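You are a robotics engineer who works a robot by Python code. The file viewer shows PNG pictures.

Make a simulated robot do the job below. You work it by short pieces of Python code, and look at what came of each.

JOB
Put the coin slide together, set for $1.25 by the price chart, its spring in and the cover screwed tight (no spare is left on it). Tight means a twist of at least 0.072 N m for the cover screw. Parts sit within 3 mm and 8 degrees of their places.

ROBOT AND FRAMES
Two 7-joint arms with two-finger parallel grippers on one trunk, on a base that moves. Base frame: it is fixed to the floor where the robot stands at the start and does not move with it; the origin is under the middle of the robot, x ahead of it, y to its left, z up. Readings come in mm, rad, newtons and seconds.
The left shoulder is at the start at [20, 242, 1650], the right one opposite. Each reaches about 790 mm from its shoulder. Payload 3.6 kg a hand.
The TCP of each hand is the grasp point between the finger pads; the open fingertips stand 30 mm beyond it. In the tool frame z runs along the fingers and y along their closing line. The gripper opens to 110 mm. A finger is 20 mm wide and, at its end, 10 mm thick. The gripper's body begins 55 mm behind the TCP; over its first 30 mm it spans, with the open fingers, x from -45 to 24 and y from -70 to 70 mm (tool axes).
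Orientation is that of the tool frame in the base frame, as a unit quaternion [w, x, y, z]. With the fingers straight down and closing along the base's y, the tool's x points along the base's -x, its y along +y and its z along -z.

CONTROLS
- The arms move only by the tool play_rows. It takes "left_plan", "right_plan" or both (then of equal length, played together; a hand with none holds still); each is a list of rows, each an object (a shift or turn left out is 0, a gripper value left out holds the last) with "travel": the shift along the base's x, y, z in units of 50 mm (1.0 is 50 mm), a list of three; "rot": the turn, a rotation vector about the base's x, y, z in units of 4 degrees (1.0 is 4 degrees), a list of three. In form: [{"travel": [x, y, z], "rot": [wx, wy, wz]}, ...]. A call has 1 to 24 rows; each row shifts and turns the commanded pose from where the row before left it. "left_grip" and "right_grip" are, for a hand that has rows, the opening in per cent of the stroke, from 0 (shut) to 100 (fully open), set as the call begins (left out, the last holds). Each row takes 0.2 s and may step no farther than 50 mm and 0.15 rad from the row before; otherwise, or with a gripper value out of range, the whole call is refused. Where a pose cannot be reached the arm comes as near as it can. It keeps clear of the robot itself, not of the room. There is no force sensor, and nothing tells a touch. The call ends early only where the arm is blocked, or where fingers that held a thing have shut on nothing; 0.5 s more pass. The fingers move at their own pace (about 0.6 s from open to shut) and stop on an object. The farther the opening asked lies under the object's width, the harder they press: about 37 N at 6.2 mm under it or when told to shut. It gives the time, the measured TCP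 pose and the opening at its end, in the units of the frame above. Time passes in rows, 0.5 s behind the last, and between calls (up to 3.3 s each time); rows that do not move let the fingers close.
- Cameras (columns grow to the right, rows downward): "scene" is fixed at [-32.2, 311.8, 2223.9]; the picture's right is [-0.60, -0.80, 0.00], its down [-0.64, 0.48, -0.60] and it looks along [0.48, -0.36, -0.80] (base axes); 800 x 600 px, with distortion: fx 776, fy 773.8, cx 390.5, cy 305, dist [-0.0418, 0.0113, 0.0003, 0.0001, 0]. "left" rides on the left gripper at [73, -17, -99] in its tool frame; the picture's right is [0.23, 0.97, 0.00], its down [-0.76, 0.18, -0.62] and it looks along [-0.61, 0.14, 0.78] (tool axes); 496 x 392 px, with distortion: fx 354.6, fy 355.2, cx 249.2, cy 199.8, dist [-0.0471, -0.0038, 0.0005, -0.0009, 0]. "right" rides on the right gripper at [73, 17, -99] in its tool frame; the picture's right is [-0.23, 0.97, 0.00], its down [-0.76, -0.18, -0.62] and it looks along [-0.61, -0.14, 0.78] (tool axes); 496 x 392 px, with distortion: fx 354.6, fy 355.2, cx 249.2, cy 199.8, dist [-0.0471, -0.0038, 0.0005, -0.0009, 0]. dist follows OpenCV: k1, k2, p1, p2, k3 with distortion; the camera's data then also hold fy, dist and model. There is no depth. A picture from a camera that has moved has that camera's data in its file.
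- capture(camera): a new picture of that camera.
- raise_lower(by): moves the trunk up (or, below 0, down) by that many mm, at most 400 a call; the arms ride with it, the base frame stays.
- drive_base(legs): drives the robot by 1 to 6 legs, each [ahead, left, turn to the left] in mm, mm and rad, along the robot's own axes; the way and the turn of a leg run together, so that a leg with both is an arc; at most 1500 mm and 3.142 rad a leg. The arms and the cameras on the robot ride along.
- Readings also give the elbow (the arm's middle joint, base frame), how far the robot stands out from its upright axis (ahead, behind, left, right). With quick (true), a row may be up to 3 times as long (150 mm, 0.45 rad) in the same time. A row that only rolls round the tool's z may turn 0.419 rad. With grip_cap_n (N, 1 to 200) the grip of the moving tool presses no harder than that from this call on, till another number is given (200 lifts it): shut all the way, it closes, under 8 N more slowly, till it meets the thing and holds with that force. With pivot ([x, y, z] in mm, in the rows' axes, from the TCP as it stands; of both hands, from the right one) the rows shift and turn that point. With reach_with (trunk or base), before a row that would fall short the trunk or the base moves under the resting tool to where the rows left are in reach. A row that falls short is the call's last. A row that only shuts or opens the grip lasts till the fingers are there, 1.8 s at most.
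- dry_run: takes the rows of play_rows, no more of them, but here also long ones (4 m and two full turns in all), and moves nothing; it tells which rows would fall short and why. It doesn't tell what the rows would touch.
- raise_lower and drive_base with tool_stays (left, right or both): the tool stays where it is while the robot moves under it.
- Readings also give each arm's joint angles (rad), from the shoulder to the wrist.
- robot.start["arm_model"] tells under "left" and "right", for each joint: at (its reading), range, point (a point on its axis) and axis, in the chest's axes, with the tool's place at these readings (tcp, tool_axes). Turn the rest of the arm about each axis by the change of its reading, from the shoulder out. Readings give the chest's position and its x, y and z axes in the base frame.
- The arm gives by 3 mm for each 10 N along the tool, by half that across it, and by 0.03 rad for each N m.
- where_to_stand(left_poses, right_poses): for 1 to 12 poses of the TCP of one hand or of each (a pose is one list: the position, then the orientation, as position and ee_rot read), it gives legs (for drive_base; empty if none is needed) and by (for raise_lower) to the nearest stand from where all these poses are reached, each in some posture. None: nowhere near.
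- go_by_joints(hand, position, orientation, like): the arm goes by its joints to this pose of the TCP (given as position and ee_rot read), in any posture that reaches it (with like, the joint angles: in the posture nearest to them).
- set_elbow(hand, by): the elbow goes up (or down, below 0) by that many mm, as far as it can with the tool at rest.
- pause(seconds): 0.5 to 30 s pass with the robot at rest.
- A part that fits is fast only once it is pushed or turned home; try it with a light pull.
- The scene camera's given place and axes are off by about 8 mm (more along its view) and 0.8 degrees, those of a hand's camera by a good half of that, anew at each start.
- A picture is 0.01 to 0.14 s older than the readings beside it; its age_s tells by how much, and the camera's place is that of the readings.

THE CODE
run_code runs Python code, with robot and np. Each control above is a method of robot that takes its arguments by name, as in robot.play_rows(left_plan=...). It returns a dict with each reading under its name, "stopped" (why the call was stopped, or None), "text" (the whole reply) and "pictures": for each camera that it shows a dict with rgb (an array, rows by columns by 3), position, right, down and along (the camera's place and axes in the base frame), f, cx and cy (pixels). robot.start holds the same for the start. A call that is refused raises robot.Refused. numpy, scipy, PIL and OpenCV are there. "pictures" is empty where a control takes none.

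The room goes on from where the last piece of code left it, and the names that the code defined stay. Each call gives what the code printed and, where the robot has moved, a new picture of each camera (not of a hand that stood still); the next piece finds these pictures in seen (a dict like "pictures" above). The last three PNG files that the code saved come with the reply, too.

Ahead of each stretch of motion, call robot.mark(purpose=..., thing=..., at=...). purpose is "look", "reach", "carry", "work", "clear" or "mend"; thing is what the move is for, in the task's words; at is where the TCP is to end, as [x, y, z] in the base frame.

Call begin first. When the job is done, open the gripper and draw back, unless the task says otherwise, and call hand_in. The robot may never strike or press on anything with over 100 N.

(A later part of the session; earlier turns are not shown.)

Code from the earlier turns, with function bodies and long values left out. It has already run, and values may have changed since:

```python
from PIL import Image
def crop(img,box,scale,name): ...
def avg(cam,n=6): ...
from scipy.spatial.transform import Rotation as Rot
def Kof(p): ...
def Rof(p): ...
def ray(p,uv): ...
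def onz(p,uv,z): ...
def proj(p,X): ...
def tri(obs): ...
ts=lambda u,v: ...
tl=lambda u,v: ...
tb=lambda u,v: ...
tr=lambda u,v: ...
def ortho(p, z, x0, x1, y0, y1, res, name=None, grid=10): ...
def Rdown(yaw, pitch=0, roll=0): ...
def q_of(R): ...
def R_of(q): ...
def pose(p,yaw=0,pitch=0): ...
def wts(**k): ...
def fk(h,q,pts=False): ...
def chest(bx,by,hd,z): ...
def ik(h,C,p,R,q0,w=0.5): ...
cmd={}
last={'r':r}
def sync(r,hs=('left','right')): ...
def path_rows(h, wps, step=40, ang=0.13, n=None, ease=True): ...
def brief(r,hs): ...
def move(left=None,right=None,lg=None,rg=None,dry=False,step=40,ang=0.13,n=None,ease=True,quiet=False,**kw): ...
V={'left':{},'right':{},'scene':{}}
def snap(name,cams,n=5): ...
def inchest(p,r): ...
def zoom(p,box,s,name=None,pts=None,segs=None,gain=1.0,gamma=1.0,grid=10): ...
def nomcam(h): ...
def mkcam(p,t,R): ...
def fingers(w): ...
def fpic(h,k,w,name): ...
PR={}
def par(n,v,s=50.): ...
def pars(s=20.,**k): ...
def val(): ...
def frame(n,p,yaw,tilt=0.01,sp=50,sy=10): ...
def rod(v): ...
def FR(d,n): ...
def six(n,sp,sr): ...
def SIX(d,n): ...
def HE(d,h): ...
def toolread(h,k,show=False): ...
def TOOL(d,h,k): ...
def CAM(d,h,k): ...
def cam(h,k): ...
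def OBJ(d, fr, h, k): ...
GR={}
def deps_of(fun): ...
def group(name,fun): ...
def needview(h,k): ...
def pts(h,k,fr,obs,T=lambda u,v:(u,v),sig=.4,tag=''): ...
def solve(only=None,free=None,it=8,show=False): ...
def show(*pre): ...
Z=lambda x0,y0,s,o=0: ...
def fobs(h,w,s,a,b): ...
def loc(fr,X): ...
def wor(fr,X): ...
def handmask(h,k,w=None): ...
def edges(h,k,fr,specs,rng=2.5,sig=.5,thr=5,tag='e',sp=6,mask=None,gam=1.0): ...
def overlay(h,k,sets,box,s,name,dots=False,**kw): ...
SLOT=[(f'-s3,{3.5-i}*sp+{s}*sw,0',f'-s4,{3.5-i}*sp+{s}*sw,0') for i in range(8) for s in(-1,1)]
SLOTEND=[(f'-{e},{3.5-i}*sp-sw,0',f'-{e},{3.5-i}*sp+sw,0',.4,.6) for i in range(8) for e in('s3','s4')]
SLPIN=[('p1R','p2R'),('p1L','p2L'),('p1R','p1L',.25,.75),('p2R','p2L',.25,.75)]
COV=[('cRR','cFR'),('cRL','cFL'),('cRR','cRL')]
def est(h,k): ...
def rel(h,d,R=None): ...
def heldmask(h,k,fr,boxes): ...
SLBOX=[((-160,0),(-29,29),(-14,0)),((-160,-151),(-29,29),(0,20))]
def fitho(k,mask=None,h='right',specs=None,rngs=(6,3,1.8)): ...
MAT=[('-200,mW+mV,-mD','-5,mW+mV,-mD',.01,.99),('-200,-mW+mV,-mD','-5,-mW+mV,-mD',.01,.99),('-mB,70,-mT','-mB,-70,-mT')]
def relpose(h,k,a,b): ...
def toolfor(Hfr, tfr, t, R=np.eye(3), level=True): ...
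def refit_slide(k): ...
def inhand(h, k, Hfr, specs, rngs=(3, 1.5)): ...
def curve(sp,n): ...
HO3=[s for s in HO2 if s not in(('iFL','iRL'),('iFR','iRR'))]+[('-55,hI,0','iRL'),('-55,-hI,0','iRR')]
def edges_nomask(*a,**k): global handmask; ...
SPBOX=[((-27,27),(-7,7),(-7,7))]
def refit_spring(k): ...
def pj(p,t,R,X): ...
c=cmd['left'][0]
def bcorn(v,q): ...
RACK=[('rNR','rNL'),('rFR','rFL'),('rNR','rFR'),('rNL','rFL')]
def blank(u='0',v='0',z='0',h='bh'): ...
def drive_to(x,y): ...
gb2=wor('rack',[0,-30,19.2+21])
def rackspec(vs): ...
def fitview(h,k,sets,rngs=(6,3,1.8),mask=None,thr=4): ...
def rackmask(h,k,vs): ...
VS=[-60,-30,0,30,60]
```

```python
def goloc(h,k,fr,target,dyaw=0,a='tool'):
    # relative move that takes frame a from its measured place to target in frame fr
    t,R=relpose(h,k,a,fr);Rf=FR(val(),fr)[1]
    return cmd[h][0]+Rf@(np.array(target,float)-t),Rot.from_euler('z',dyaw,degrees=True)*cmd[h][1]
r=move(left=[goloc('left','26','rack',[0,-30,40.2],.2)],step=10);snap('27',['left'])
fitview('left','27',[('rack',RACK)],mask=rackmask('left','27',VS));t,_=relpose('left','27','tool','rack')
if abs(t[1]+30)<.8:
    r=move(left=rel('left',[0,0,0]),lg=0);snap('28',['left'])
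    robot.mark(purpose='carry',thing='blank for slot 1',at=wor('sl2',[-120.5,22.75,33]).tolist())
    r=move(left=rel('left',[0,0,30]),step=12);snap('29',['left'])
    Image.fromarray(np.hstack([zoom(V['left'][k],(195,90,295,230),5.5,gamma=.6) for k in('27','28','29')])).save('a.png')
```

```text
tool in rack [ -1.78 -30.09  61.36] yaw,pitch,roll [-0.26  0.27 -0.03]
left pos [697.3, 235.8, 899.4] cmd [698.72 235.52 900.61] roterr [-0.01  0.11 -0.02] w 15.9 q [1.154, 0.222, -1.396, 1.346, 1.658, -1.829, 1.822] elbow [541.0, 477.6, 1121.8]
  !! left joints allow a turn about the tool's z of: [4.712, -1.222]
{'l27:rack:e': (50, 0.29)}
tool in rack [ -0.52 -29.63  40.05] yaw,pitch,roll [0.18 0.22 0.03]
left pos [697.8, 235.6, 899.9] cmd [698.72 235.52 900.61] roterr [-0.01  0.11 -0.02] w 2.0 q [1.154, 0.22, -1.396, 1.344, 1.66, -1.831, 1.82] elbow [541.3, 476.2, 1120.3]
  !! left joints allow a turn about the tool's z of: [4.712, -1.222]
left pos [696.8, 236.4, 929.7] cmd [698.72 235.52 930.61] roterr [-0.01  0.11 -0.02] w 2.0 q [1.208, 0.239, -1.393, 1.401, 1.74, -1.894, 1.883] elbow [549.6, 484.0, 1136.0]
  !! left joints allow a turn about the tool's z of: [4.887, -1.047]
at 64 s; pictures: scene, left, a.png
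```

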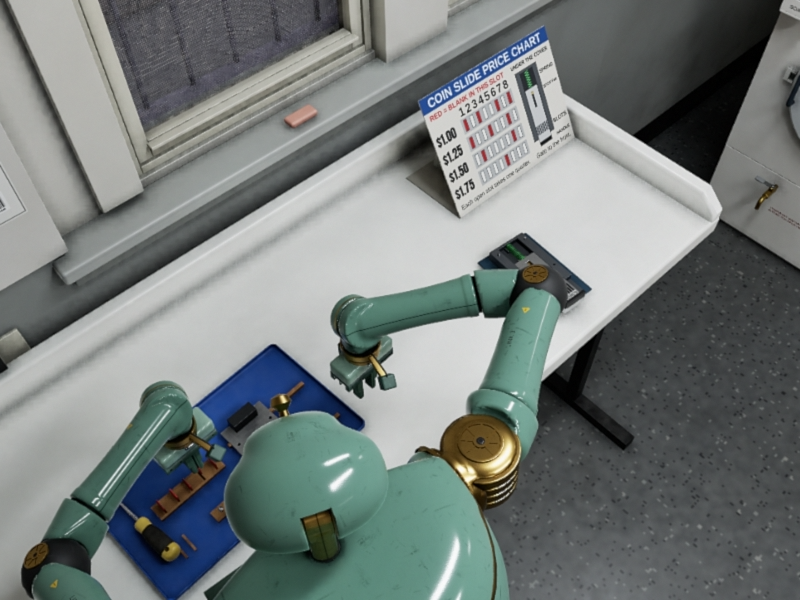

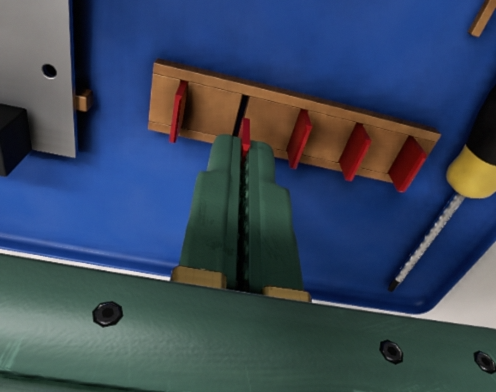

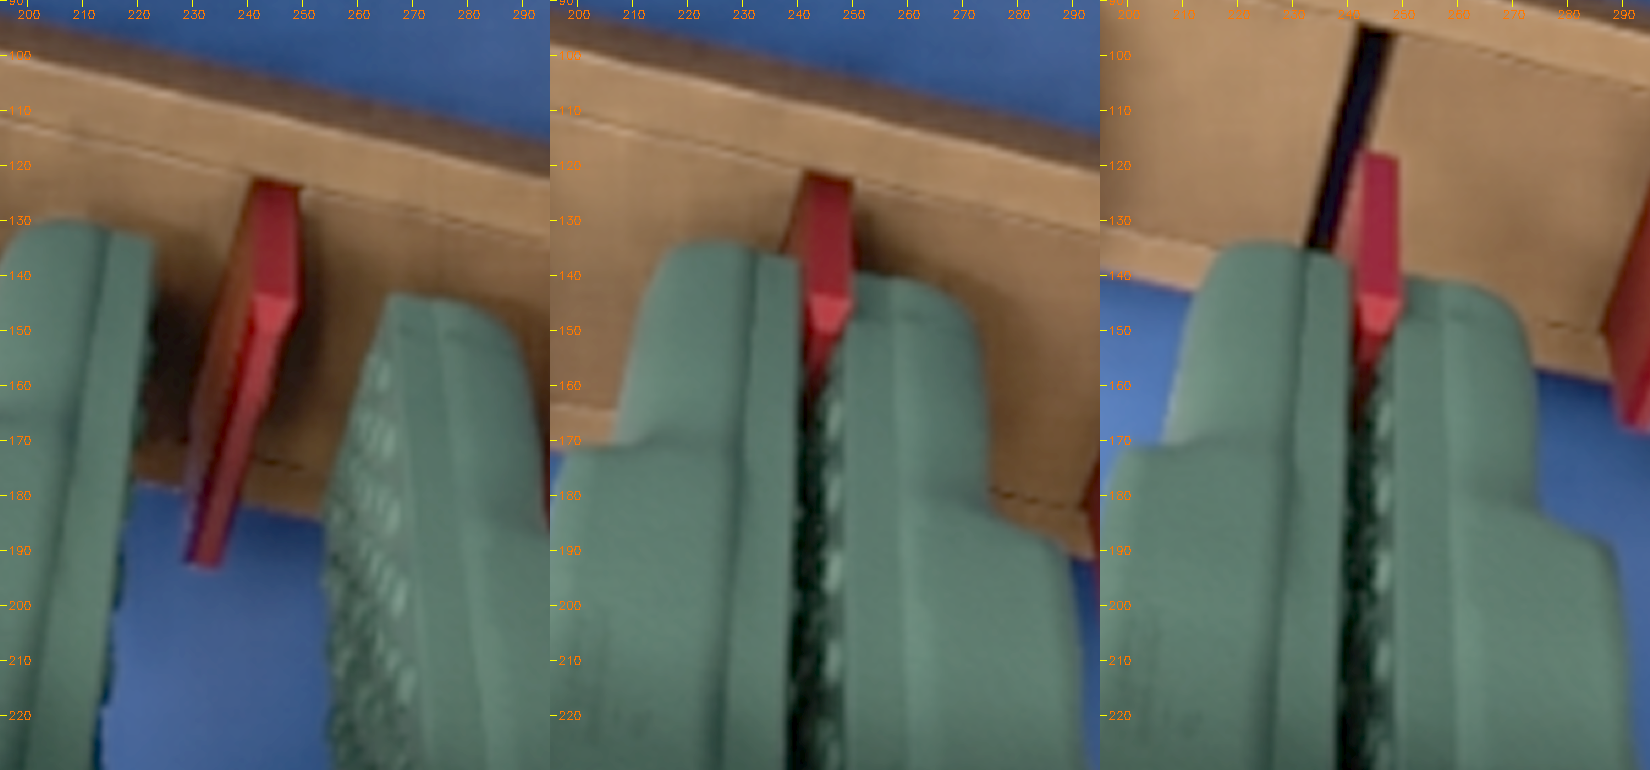

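```python
def pick_blank(h,v,k0,other=None,thing='blank',slot=4):
    K=[str(k0+i) for i in range(4)];g=wor('rack',[0,v,40.2]);gk='lg' if h=='left' else 'rg'
    robot.mark(purpose='reach',thing=thing,at=g.tolist())
    R=Rdown(PR['rack_yaw'][0]);c=cmd[h][0];mid=g+[0,0,55];mid[:2]+=.2*(c[:2]-g[:2])
    move(**{h:[(mid,R),(g+[0,0,22],R)],gk:16},**(other or {}));snap(K[0],[h])
    fitview(h,K[0],[('rack',RACK)],mask=rackmask(h,K[0],VS));t,Rm=relpose(h,K[0],'tool','rack')
    assert np.linalg.norm(t-[0,v,62])<4
    move(**{h:[goloc(h,K[0],'rack',[0,v,40.2],-.7*np.degrees(Rm[1,0]))]},step=10);snap(K[1],[h])
    fitview(h,K[1],[('rack',RACK)],mask=rackmask(h,K[1],VS));t,_=relpose(h,K[1],'tool','rack')
    assert abs(t[1]-v)<.9
    move(**{h:rel(h,[0,0,0]),gk:0});snap(K[2],[h])
    robot.mark(purpose='carry',thing=thing,at=wor('sl2',[-120.5,(4.5-slot)*6.5,33]).tolist())
    move(**{h:rel(h,[0,0,65])},step=18);snap(K[3],[h]);VS.remove(v)
    Image.fromarray(np.hstack([zoom(V[h][k],(200,90,300,230),5.5,gamma=.6) for k in K[1:]])).save('a.png')
VS.remove(-30)
pick_blank('right',-60,30,dict(left=[([685,290,965],None),([630,470,975],Rdown(-.6))]),'blank for slot 7',7)
```

```text
left pos [628.4, 471.1, 973.6] cmd [630. 470. 975.] roterr [0.23 0.11 0.03] w 2.0 q [1.134, 1.007, -1.264, 1.993, 1.873, -1.892, 1.541] elbow [434.9, 685.7, 1177.6]
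right pos [701.9, 206.2, 921.1] cmd [701.44 205.5  921.77] roterr [ 0.01 -0.11 -0.28] w 15.5 q [1.41, 0.082, -1.726, 1.232, 1.857, -1.583, 1.518] elbow [575.3, -39.9, 1186.5]
  !! left joints allow a turn about the tool's z of: [4.887, -1.396]
  !! right joints allow a turn about the tool's z of: [1.571, -4.538]
{'r30:rack:e': (46, 0.23)}
tool in rack [  0.79 -60.48  59.09] yaw,pitch,roll [-0.23 -0.12 -0.12]
tool in rack [  0.79 -60.48  59.09] yaw,pitch,roll [-0.23 -0.12 -0.12]
right pos [700.8, 205.6, 903.5] cmd [700.59 205.86 902.89] roterr [-0.09 -0.35  0.13] w 15.5 q [1.374, 0.072, -1.733, 1.201, 1.817, -1.552, 1.485] elbow [568.9, -40.1, 1173.5]
  !! right joints allow a turn about the tool's z of: [1.571, -4.538]
{'r31:rack:e': (41, 0.27)}
tool in rack [ -0.05 -59.51  40.76] yaw,pitch,roll [ 0.27 -0.18 -0.15]
right pos [701.3, 205.5, 904.0] cmd [700.59 205.86 902.89] roterr [-0.1  -0.24  0.13] w 1.6 q [1.374, 0.07, -1.731, 1.197, 1.819, -1.553, 1.485] elbow [569.3, -36.2, 1172.5]
  !! right joints allow a turn about the tool's z of: [1.571, -4.538]
right pos [700.8, 205.4, 966.5] cmd [700.59 205.86 967.89] roterr [-0.1  -0.24  0.13] w 1.6 q [1.497, 0.112, -1.7, 1.316, 1.951, -1.663, 1.578] elbow [579.6, -52.0, 1213.7]
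  !! right joints allow a turn about the tool's z of: [1.92, -4.712]
at 70 s; pictures: scene, right, left, a.png
```

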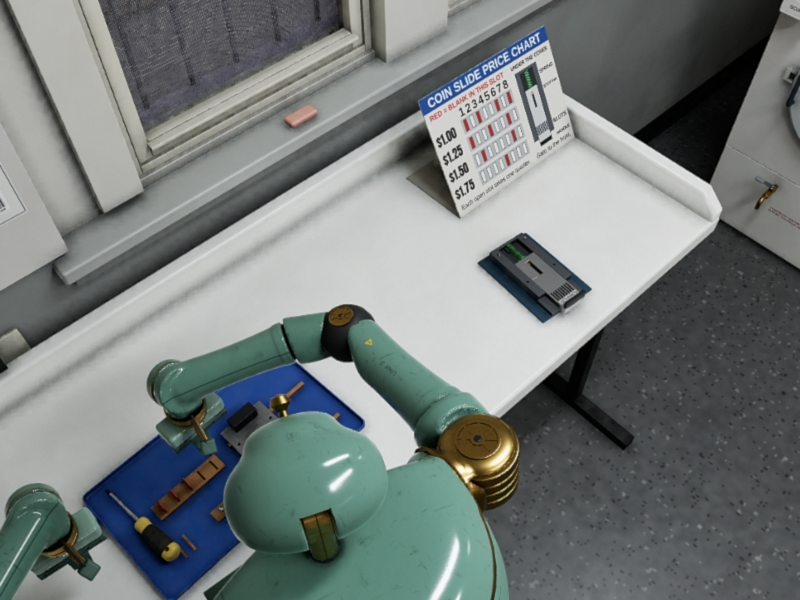

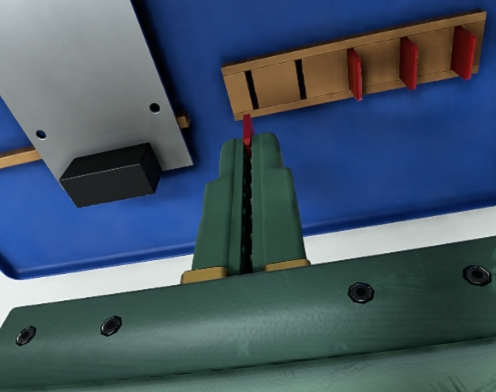

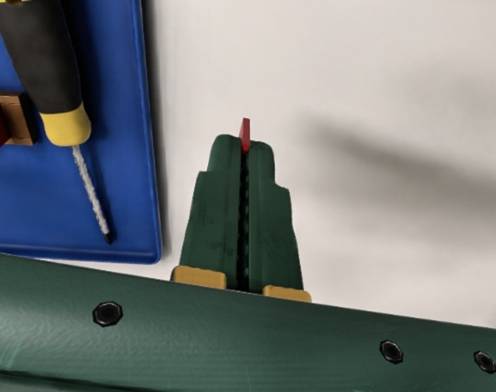

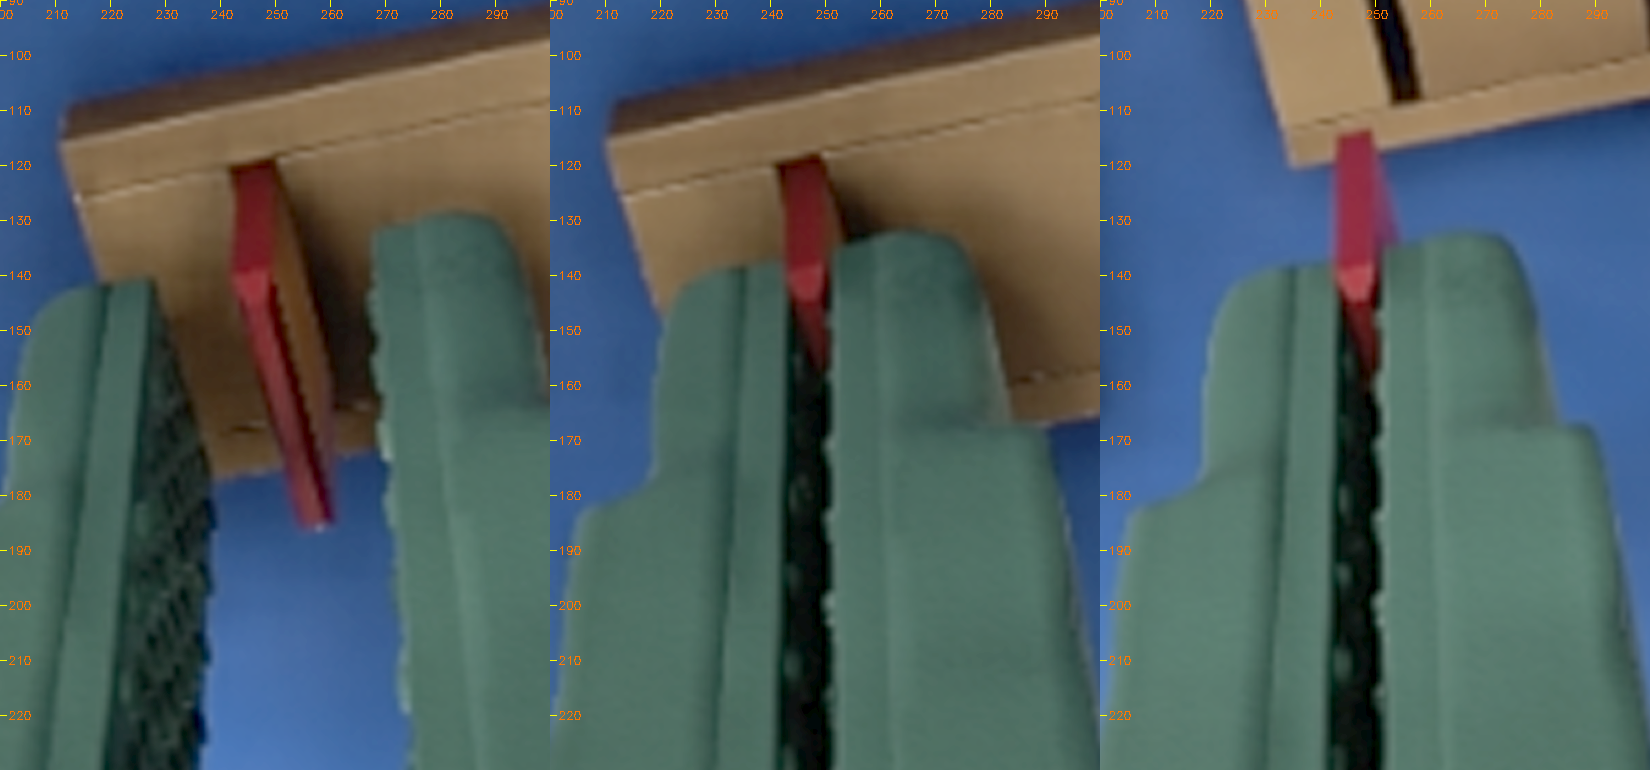

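```python
def blank_in_hand(h,kg,kl,v,name,px):
    fitview(h,kg,[('rack',RACK)],mask=rackmask(h,kg,VS+[v]),rngs=(3,1.8))
    frame(name,[0,0,-21],0,tilt=1,sp=3,sy=.01)
    group('link'+name,lambda d:((OBJ(d,name,h,kg)[0]-FR(d,'rack')[0])@FR(d,'rack')[1]-[0,v,d['bz']])/np.array([.4,1,.1]))
    pts(h,kl,name,{'-bw,0,-bc':px[0],'-bw+bc,0,0':px[1],'-bw,0,-bh+bc':px[2]},sig=.3)
par('bh',26.7,.6)
blank_in_hand('left','28','29',-30,'Hb1',[(245.8,143.6),(245.2,150.2),(246.0,118.0)])
blank_in_hand('right','32','33',-60,'Hb7',[(246.5,138.5),(246.7,144.7),(246.2,114.2)])
solve();show('Hb1','Hb7','bh','bw','bc','bz','heleft','heright')
r=drive_to(228,-450)
def slotv(n): return (4.5-n)*6.5
SU=-(PR['s3'][0]+PR['s4'][0])/2;print(SU)
p,R=toolfor('Hb7','sl2',[SU,slotv(7),26.5+8])
r=move(right=[(p+[15,15,35],R),(p,R)],step=30);snap('34',['right'])
BBOX=[((-12,12),(-1,1),(-27,0))];PLACED=[]
def refit_blank(h,k,name,n,rngs=(5,3,1.6)):
    mk=lambda:heldmask(h,k,name,BBOX)|heldmask(h,k,'sl2',[((-160,-151),(-29,29),(0,20))]+[((SU-12.5,SU+12.5),(slotv(i)-2.2,slotv(i)+2.2),(0,13)) for i in PLACED])
    fitview(h,k,[('ho',MAT)],mask=lambda:heldmask(h,k,'sl2',SLBOX)|heldmask(h,k,'ho',[((-160,0),(-50,50),(-15,5))]),rngs=(8,4,2))
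    fitview(h,k,[('sl2',SLOT+SLOTEND+SLPIN)],mask=mk,rngs=(2.5,1.6))
    t,R=relpose(h,k,name,'sl2');b=t+R@[0,0,-PR['bh'][0]]-[SU,slotv(n),0];print('bottom vs slot',b)
    overlay(h,k,[('sl2',SLOT+[s[:2] for s in SLOTEND]),(name,blank())],(170,50,340,190),7,'a.png',gamma=.7);return b,np.degrees(R[1,0])
b,yw=refit_blank('right','34','Hb7',7)
```

```text
{'l28:rack:e': (54, 0.29)}
{'r32:rack:e': (44, 0.27)}
Hb1_x=0.74±0.24  Hb1_y=0.13±0.13  Hb1_z=-20.82±0.46  Hb1_rx=-0.25±0.36  Hb1_ry=-0.39±0.56
Hb7_x=0.36±0.29  Hb7_y=-0.11±0.14  Hb7_z=-22.24±0.55  Hb7_rx=-0.31±0.39  Hb7_ry=0.08±0.57
bh=26.33±0.45
bw=12.24±0.06
bc=1.59±0.06
bz=19.35±0.25
heleft_x=2.86±0.23  heleft_rx=0.11±0.05  heleft_y=2.40±0.19  heleft_ry=0.64±0.06  heleft_z=2.68±0.40  heleft_rz=-0.74±0.06
heright_x=7.33±0.23  heright_rx=0.13±0.05  heright_y=0.32±0.19  heright_ry=0.02±0.05  heright_z=-5.05±0.40  heright_rz=-0.09±0.06
left pos [636.7, -175.9, 974.3] cmd [ 636.7 -175.9  974.3] roterr [0. 0. 0.] w 2.0 q [1.136, 1.005, -1.265, 1.991, 1.873, -1.892, 1.539] elbow [442.8, 39.1, 1178.3]
right pos [708.0, -441.6, 967.4] cmd [ 708.  -441.6  967.4] roterr [0. 0. 0.] w 1.6 q [1.497, 0.11, -1.7, 1.316, 1.95, -1.663, 1.578] elbow [586.9, -698.3, 1214.1]
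[225.8, -448.7, 0.005]
-120.61368817327485
right pos [577.9, -611.6, 935.0] cmd [ 576.26 -610.44  936.52] roterr [-0.11 -0.11  0.26] w 1.6 q [1.468, 0.737, -1.859, 2.135, 1.679, -1.557, 1.934] elbow [522.0, -880.6, 1209.7]
  !! right joints allow a turn about the tool's z of: [1.047, -4.887]
{'r34:ho:e': (45, 0.19)}
{'r34:ho:e': (45, 0.28), 'r34:sl2:e': (100, 0.48)}
Hb7 in sl2 [-118.93  -17.21   32.78] yaw,pitch,roll [ 0.27 -0.01 -0.48]
bottom vs slot [ 1.69 -1.19  6.46]
at 76 s; pictures: scene, right, left, a.png
```

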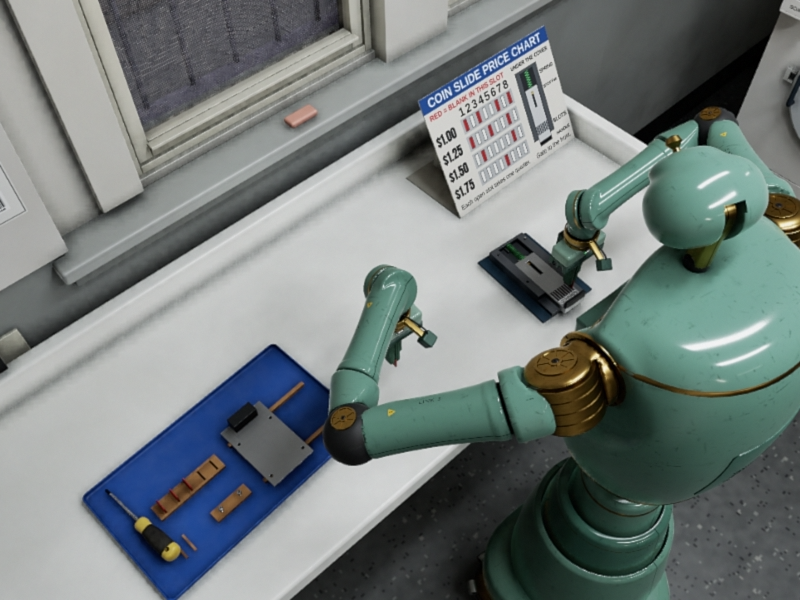

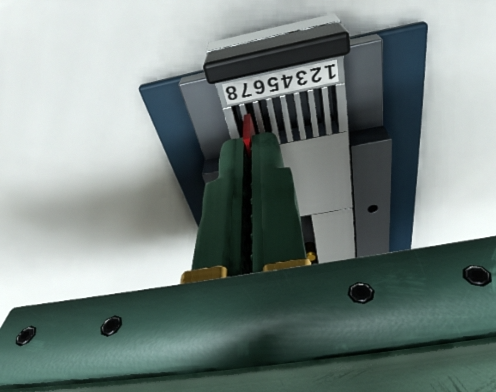

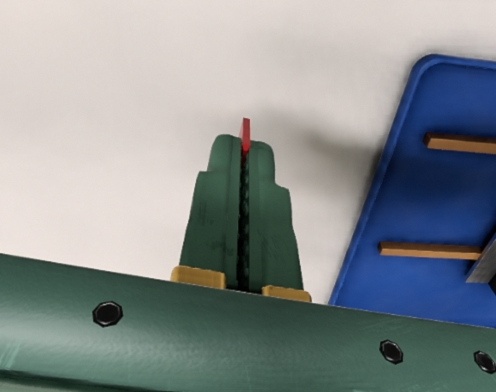

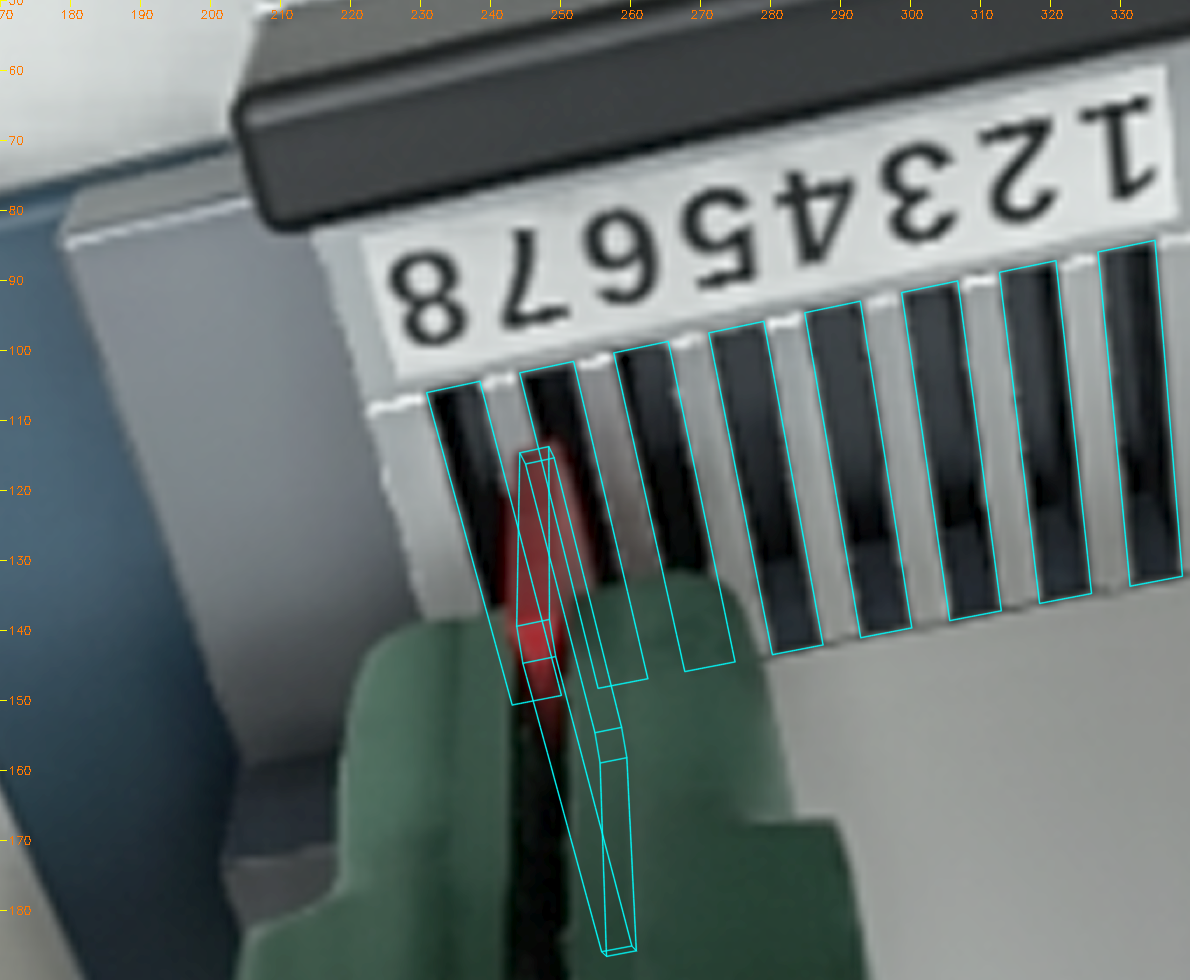

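```python
par('bt',1.25,.02)
def nudge(h,fr,dv,dyaw=0,**kw):
    return move(**{h:[(cmd[h][0]+FR(val(),fr)[1]@np.array(dv,float),Rot.from_euler('z',dyaw,degrees=True)*cmd[h][1])]},**kw)
nudge('right','sl2',[-b[0],-b[1],1.8-b[2]],-.5*yw,step=3);snap('35',['right']);b,yw=refit_blank('right','35','Hb7',7)
```

```text
right pos [576.0, -609.4, 929.9] cmd [ 574.59 -609.24  931.87] roterr [-0.23 -0.11 -0.18] w 1.6 q [1.457, 0.73, -1.862, 2.133, 1.663, -1.553, 1.95] elbow [520.6, -879.5, 1208.1]
  !! right joints allow a turn about the tool's z of: [1.047, -4.887]
{'r35:ho:e': (44, 0.21)}
{'r35:ho:e': (44, 0.28), 'r35:sl2:e': (83, 0.4)}
Hb7 in sl2 [-120.83  -15.65   28.36] yaw,pitch,roll [-0.26 -0.05 -0.54]
bottom vs slot [-0.2   0.35  2.03]
at 77 s; pictures: scene, right, a.png
```

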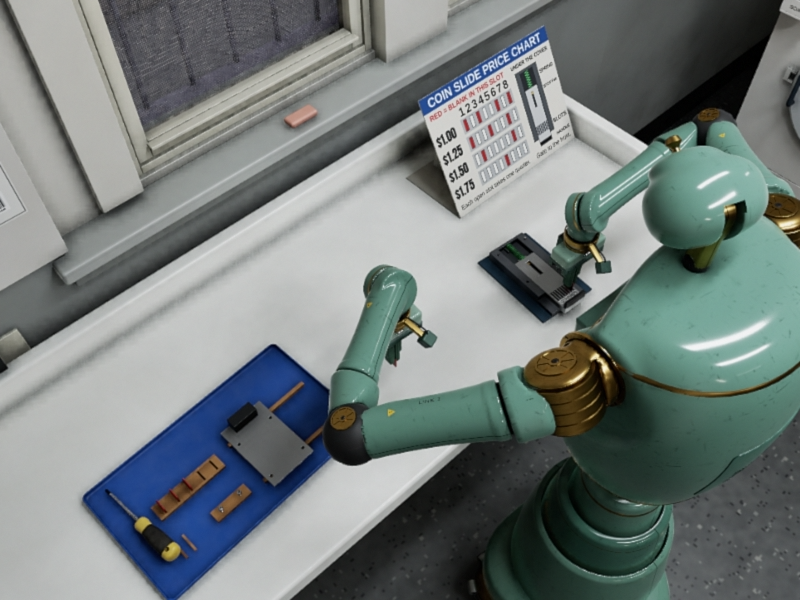

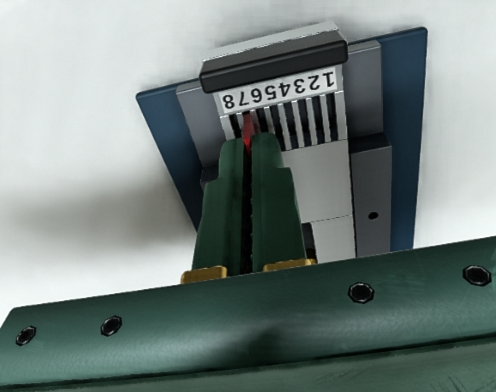

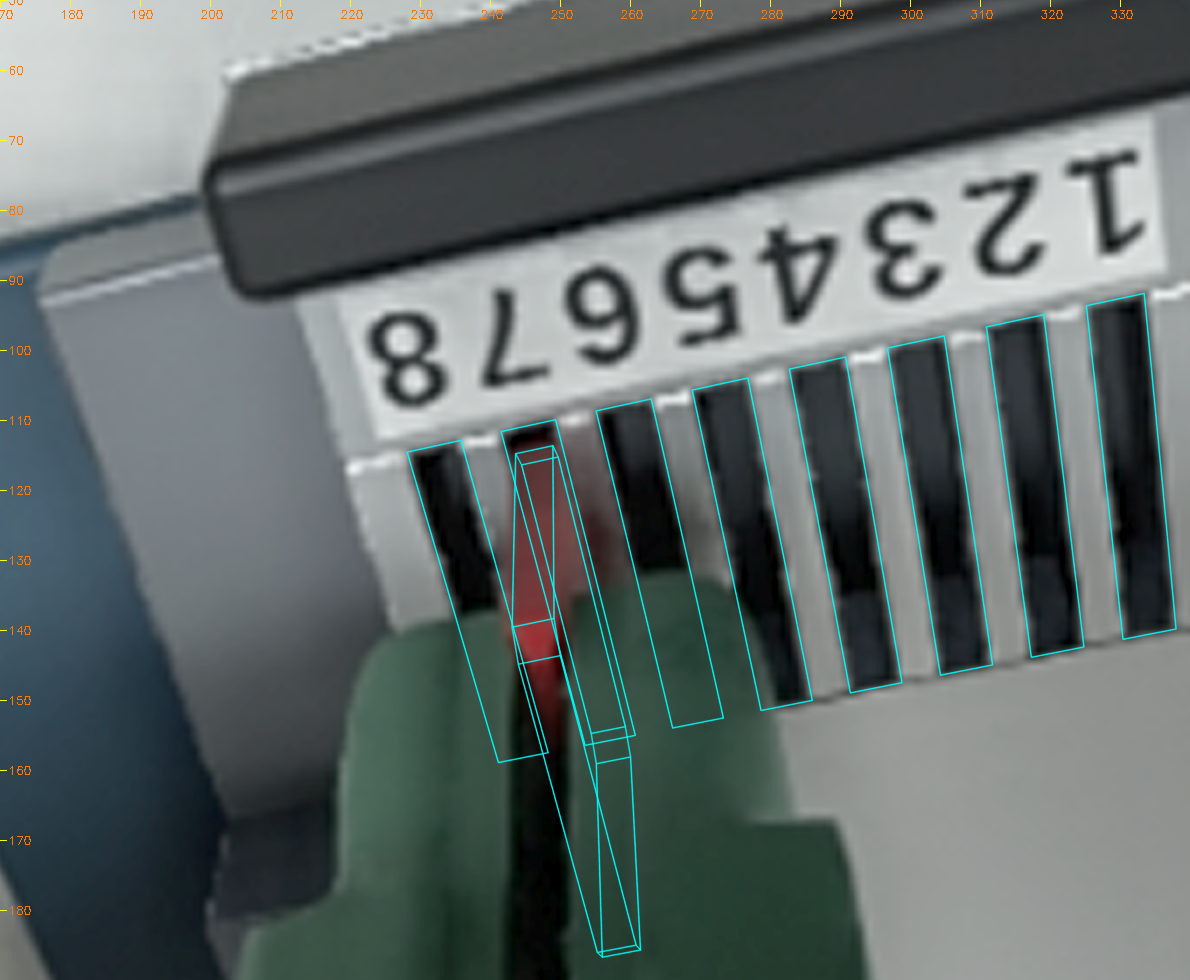

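```python
def insert_blank(h,name,n,b,k0):
    Rf=FR(val(),'sl2')[1];c=cmd[h][0]
    move(**{h:[(c+Rf@[-b[0]*.7,-b[1]*.7,-min(1,b[2]*.5)],None),(c+Rf@[-b[0]*.7,-b[1]*.7,-b[2]-4],None)]},step=2.5);k=str(k0);snap(k,[h]);b,yw=refit_blank(h,k,name,n)
    assert b[2]<-2.8,'not in'
    nudge(h,'sl2',[-b[0]*.5,-b[1]*.5,-13.3-b[2]],step=4);k2=str(k0+1);snap(k2,[h]);b,yw=refit_blank(h,k2,name,n)
    Image.fromarray(np.hstack([zoom(V[h][q],(210,85,290,175),6.5,gamma=.7) for q in(str(k0-1),k,k2)])).save('b.png');return b
b=insert_blank('right','Hb7',7,b,36)
```

```text
right pos [576.4, -609.2, 923.3] cmd [ 574.72 -609.48  925.84] roterr [-0.23  0.   -0.18] w 1.6 q [1.443, 0.728, -1.866, 2.121, 1.648, -1.545, 1.941] elbow [522.0, -880.9, 1204.5]
  !! right joints allow a turn about the tool's z of: [1.047, -4.887]
{'r36:ho:e': (43, 0.24)}
{'r36:ho:e': (43, 0.3), 'r36:sl2:e': (78, 0.42)}
Hb7 in sl2 [-120.83  -16.13   22.37] yaw,pitch,roll [-0.19  0.   -0.43]
bottom vs slot [-0.22 -0.08 -3.96]
right pos [576.4, -608.7, 915.9] cmd [ 574.83 -609.45  916.49] roterr [-0.23  0.   -0.18] w 1.6 q [1.422, 0.721, -1.868, 2.101, 1.623, -1.531, 1.932] elbow [521.0, -880.4, 1197.7]
  !! right joints allow a turn about the tool's z of: [1.047, -4.887]
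{'r37:ho:e': (41, 0.2)}
{'r37:ho:e': (41, 0.43), 'r37:sl2:e': (74, 0.53)}
Hb7 in sl2 [-120.12  -16.07   13.13] yaw,pitch,roll [-0.13  0.08 -0.22]
bottom vs slot [  0.46   0.08 -13.19]
at 79 s; pictures: scene, right, a.png, b.png
```

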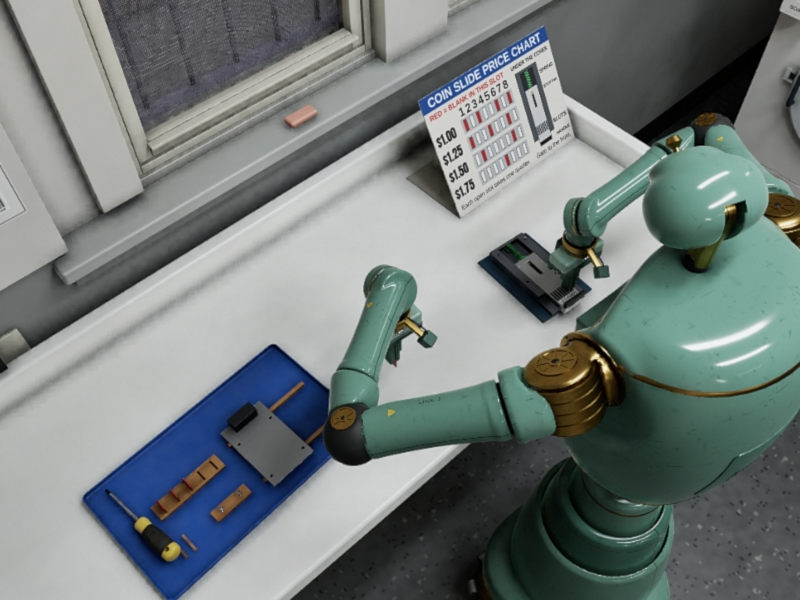

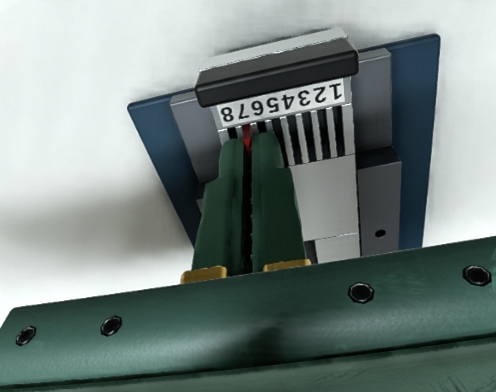

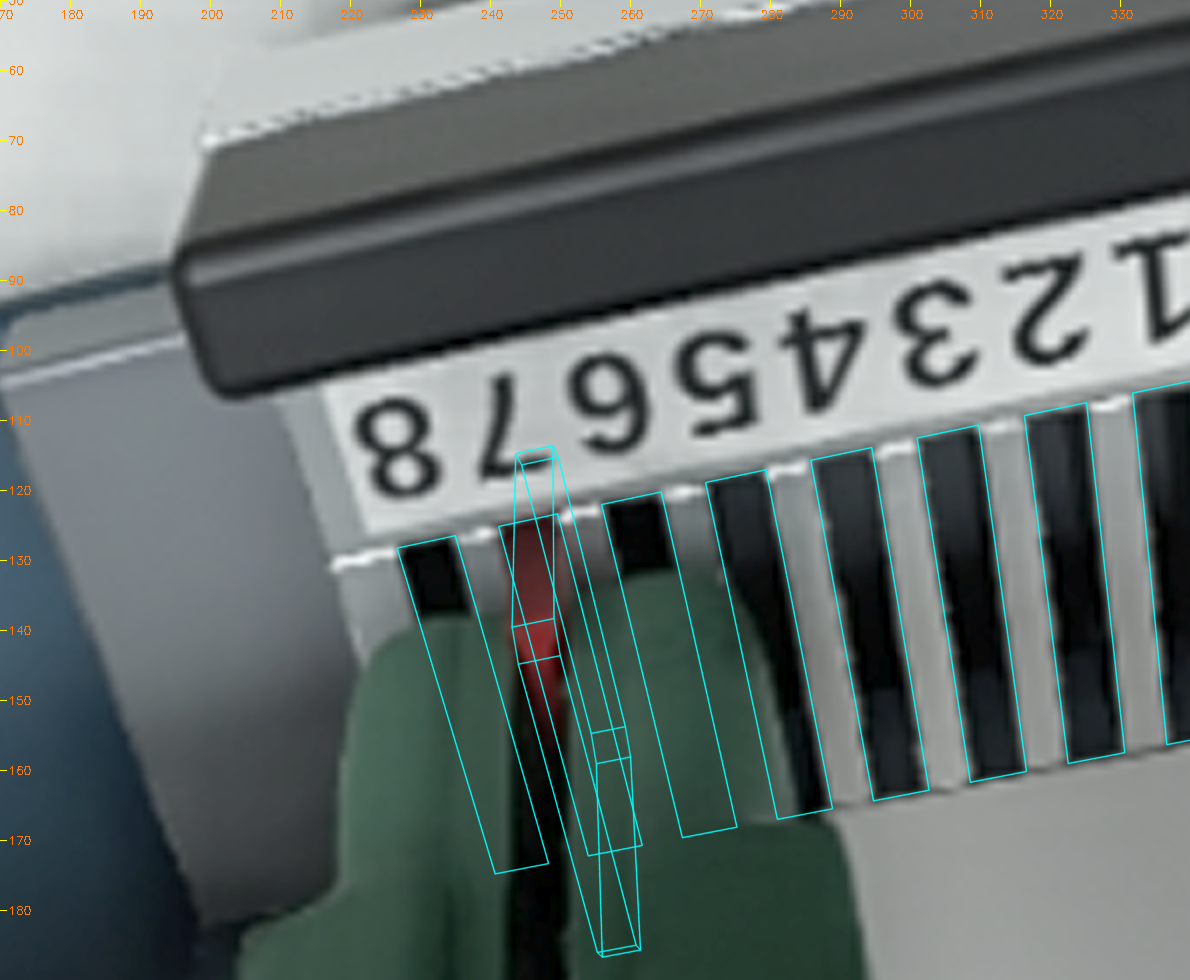

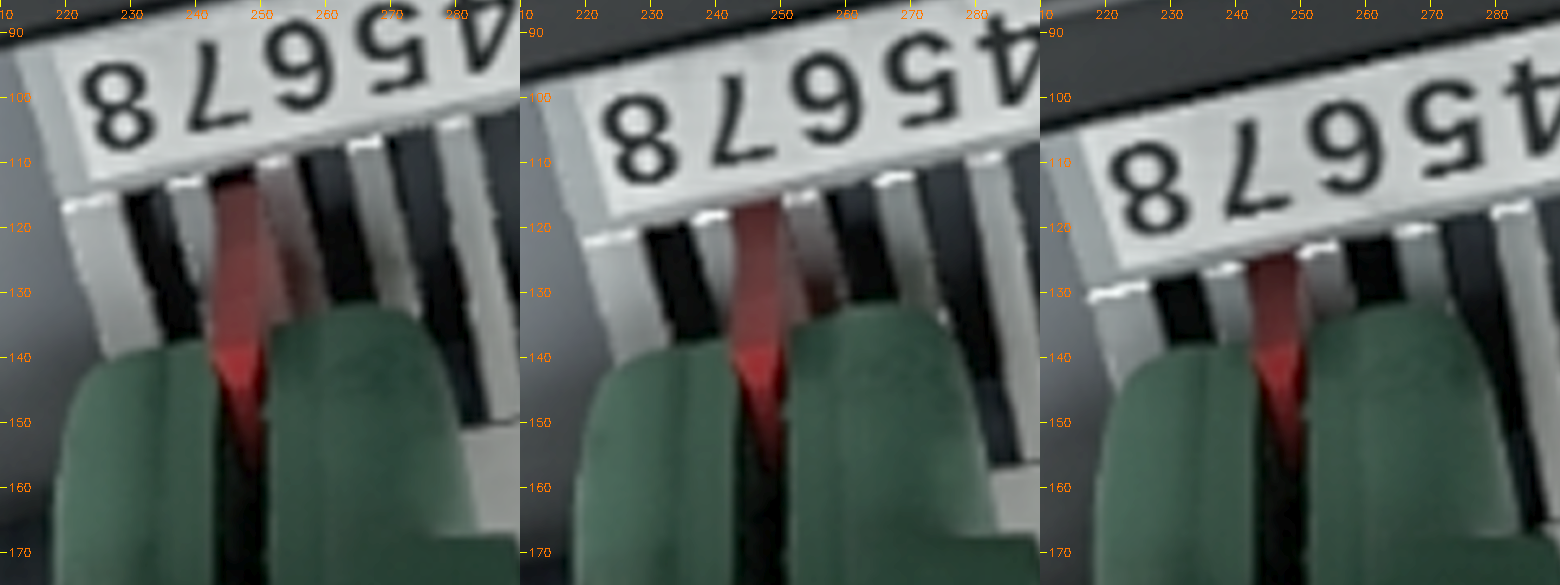

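```python
robot.mark(purpose='clear',thing='blank in slot 7',at=[630,-800,985])
t0=last['r']['time_s'];r=move(right=rel('right',[0,0,-.5]),rg=8);print(r['time_s']-t0);PLACED.append(7)
r=move(right=rel('right',[0,0,40]),step=20,quiet=True);snap('38',['right'])
p,R=toolfor('Hb1','sl2',[SU,slotv(1),26.5+8])
robot.mark(purpose='carry',thing='blank for slot 1',at=(p-[0,0,21]).tolist())
r=move(left=[(p+[5,25,38],R),(p,R)],right=[([590,-660,985],Rdown(20)),([630,-800,985],Rdown(85))],rg=76);snap('39',['left'])
b,yw=refit_blank('left','39','Hb1',1)
assert np.abs(b[:2]).max()<2.6
nudge('left','sl2',[-b[0],-b[1],1.8-b[2]],-.5*yw,step=3);snap('40',['left']);b,yw=refit_blank('left','40','Hb1',1)
zoom(V['right']['38'],(150,10,400,200),5,'b.png',gamma=.7);
```

```text
right pos [577.2, -607.9, 914.1] cmd [ 574.83 -609.45  915.99] roterr [-0.23  0.   -0.18] w 7.6 q [1.421, 0.721, -1.869, 2.103, 1.621, -1.531, 1.934] elbow [521.0, -880.4, 1197.7]
  !! right joints allow a turn about the tool's z of: [1.047, -4.887]
0.5
left pos [575.2, -573.6, 934.6] cmd [ 576.29 -571.68  935.1 ] roterr [-0.11  0.23  0.15] w 2.0 q [1.203, -0.15, -1.555, 1.433, 1.749, -1.939, 2.194] elbow [548.9, -286.3, 1131.5]
right pos [630.1, -799.4, 983.2] cmd [ 630. -800.  985.] roterr [0.1  0.4  0.22] w 76.1 q [1.466, 1.223, -1.642, 1.972, 1.906, -1.634, -0.227] elbow [409.5, -975.1, 1237.9]
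  !! left joints allow a turn about the tool's z of: [5.236, -0.873]
  !! right joints allow a turn about the tool's z of: [3.142, -2.793]
{'l39:ho:e': (43, 0.22)}
{'l39:ho:e': (43, 0.53), 'l39:sl2:e': (71, 0.44)}
Hb1 in sl2 [-122.37   19.64   35.2 ] yaw,pitch,roll [ 0.2  -0.17  0.09]
bottom vs slot [-1.68 -3.07  8.88]
Traceback (most recent call last):
  File "code45", line 9, in <module>
    assert np.abs(b[:2]).max()<2.6
           ^^^^^^^^^^^^^^^^^^^^^^^
AssertionError
at 83 s; pictures: scene, right, left, a.png
```

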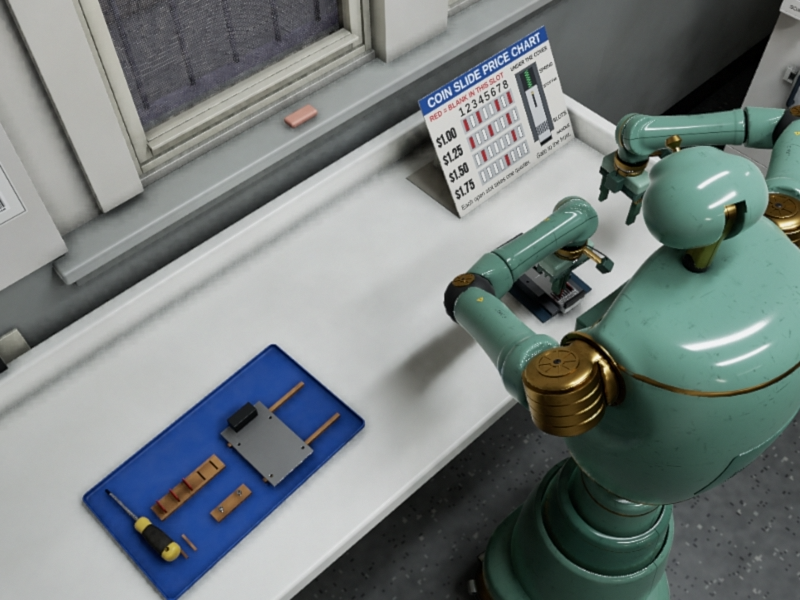

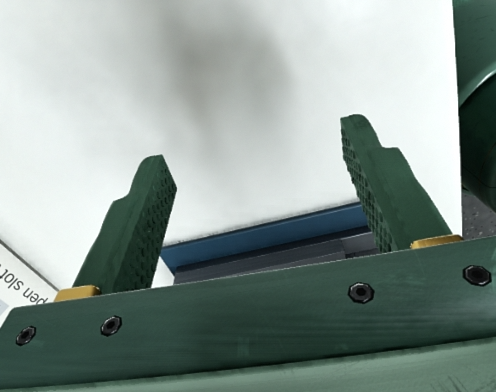

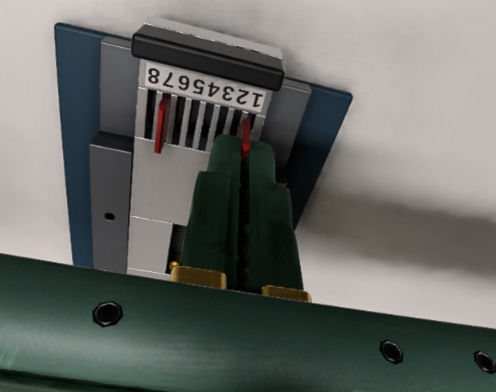

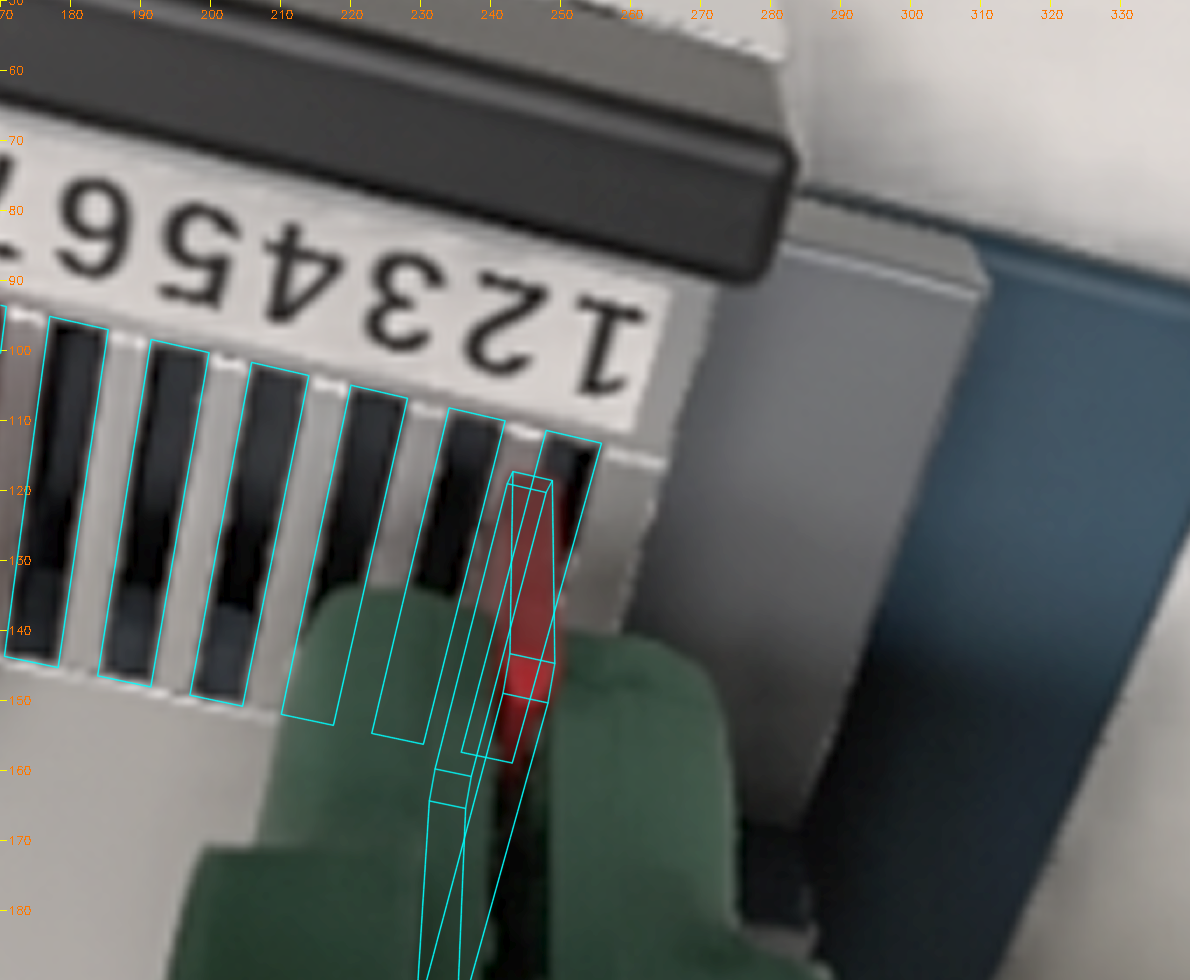

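```python
nudge('left','sl2',[-b[0],-b[1],1.8-b[2]],-.5*yw,step=3);snap('40',['left']);b,yw=refit_blank('left','40','Hb1',1)
assert np.abs(b[:2]).max()<.9
b=insert_blank('left','Hb1',1,b,41)
```

```text
left pos [576.6, -570.6, 927.2] cmd [ 578.   -568.63  928.02] roterr [0.   0.34 0.25] w 2.0 q [1.189, -0.14, -1.557, 1.428, 1.73, -1.925, 2.173] elbow [546.7, -284.7, 1129.9]
  !! left joints allow a turn about the tool's z of: [5.061, -0.873]
{'l40:ho:e': (42, 0.21)}
{'l40:ho:e': (42, 0.45), 'l40:sl2:e': (82, 0.41)}
Hb1 in sl2 [-119.8    23.65   27.87] yaw,pitch,roll [ 0.18 -0.11  0.1 ]
bottom vs slot [0.86 0.94 1.54]
Traceback (most recent call last):
  File "code46", line 3, in <module>
    assert np.abs(b[:2]).max()<.9
           ^^^^^^^^^^^^^^^^^^^^^^
AssertionError
at 84 s; pictures: scene, left, a.png
```

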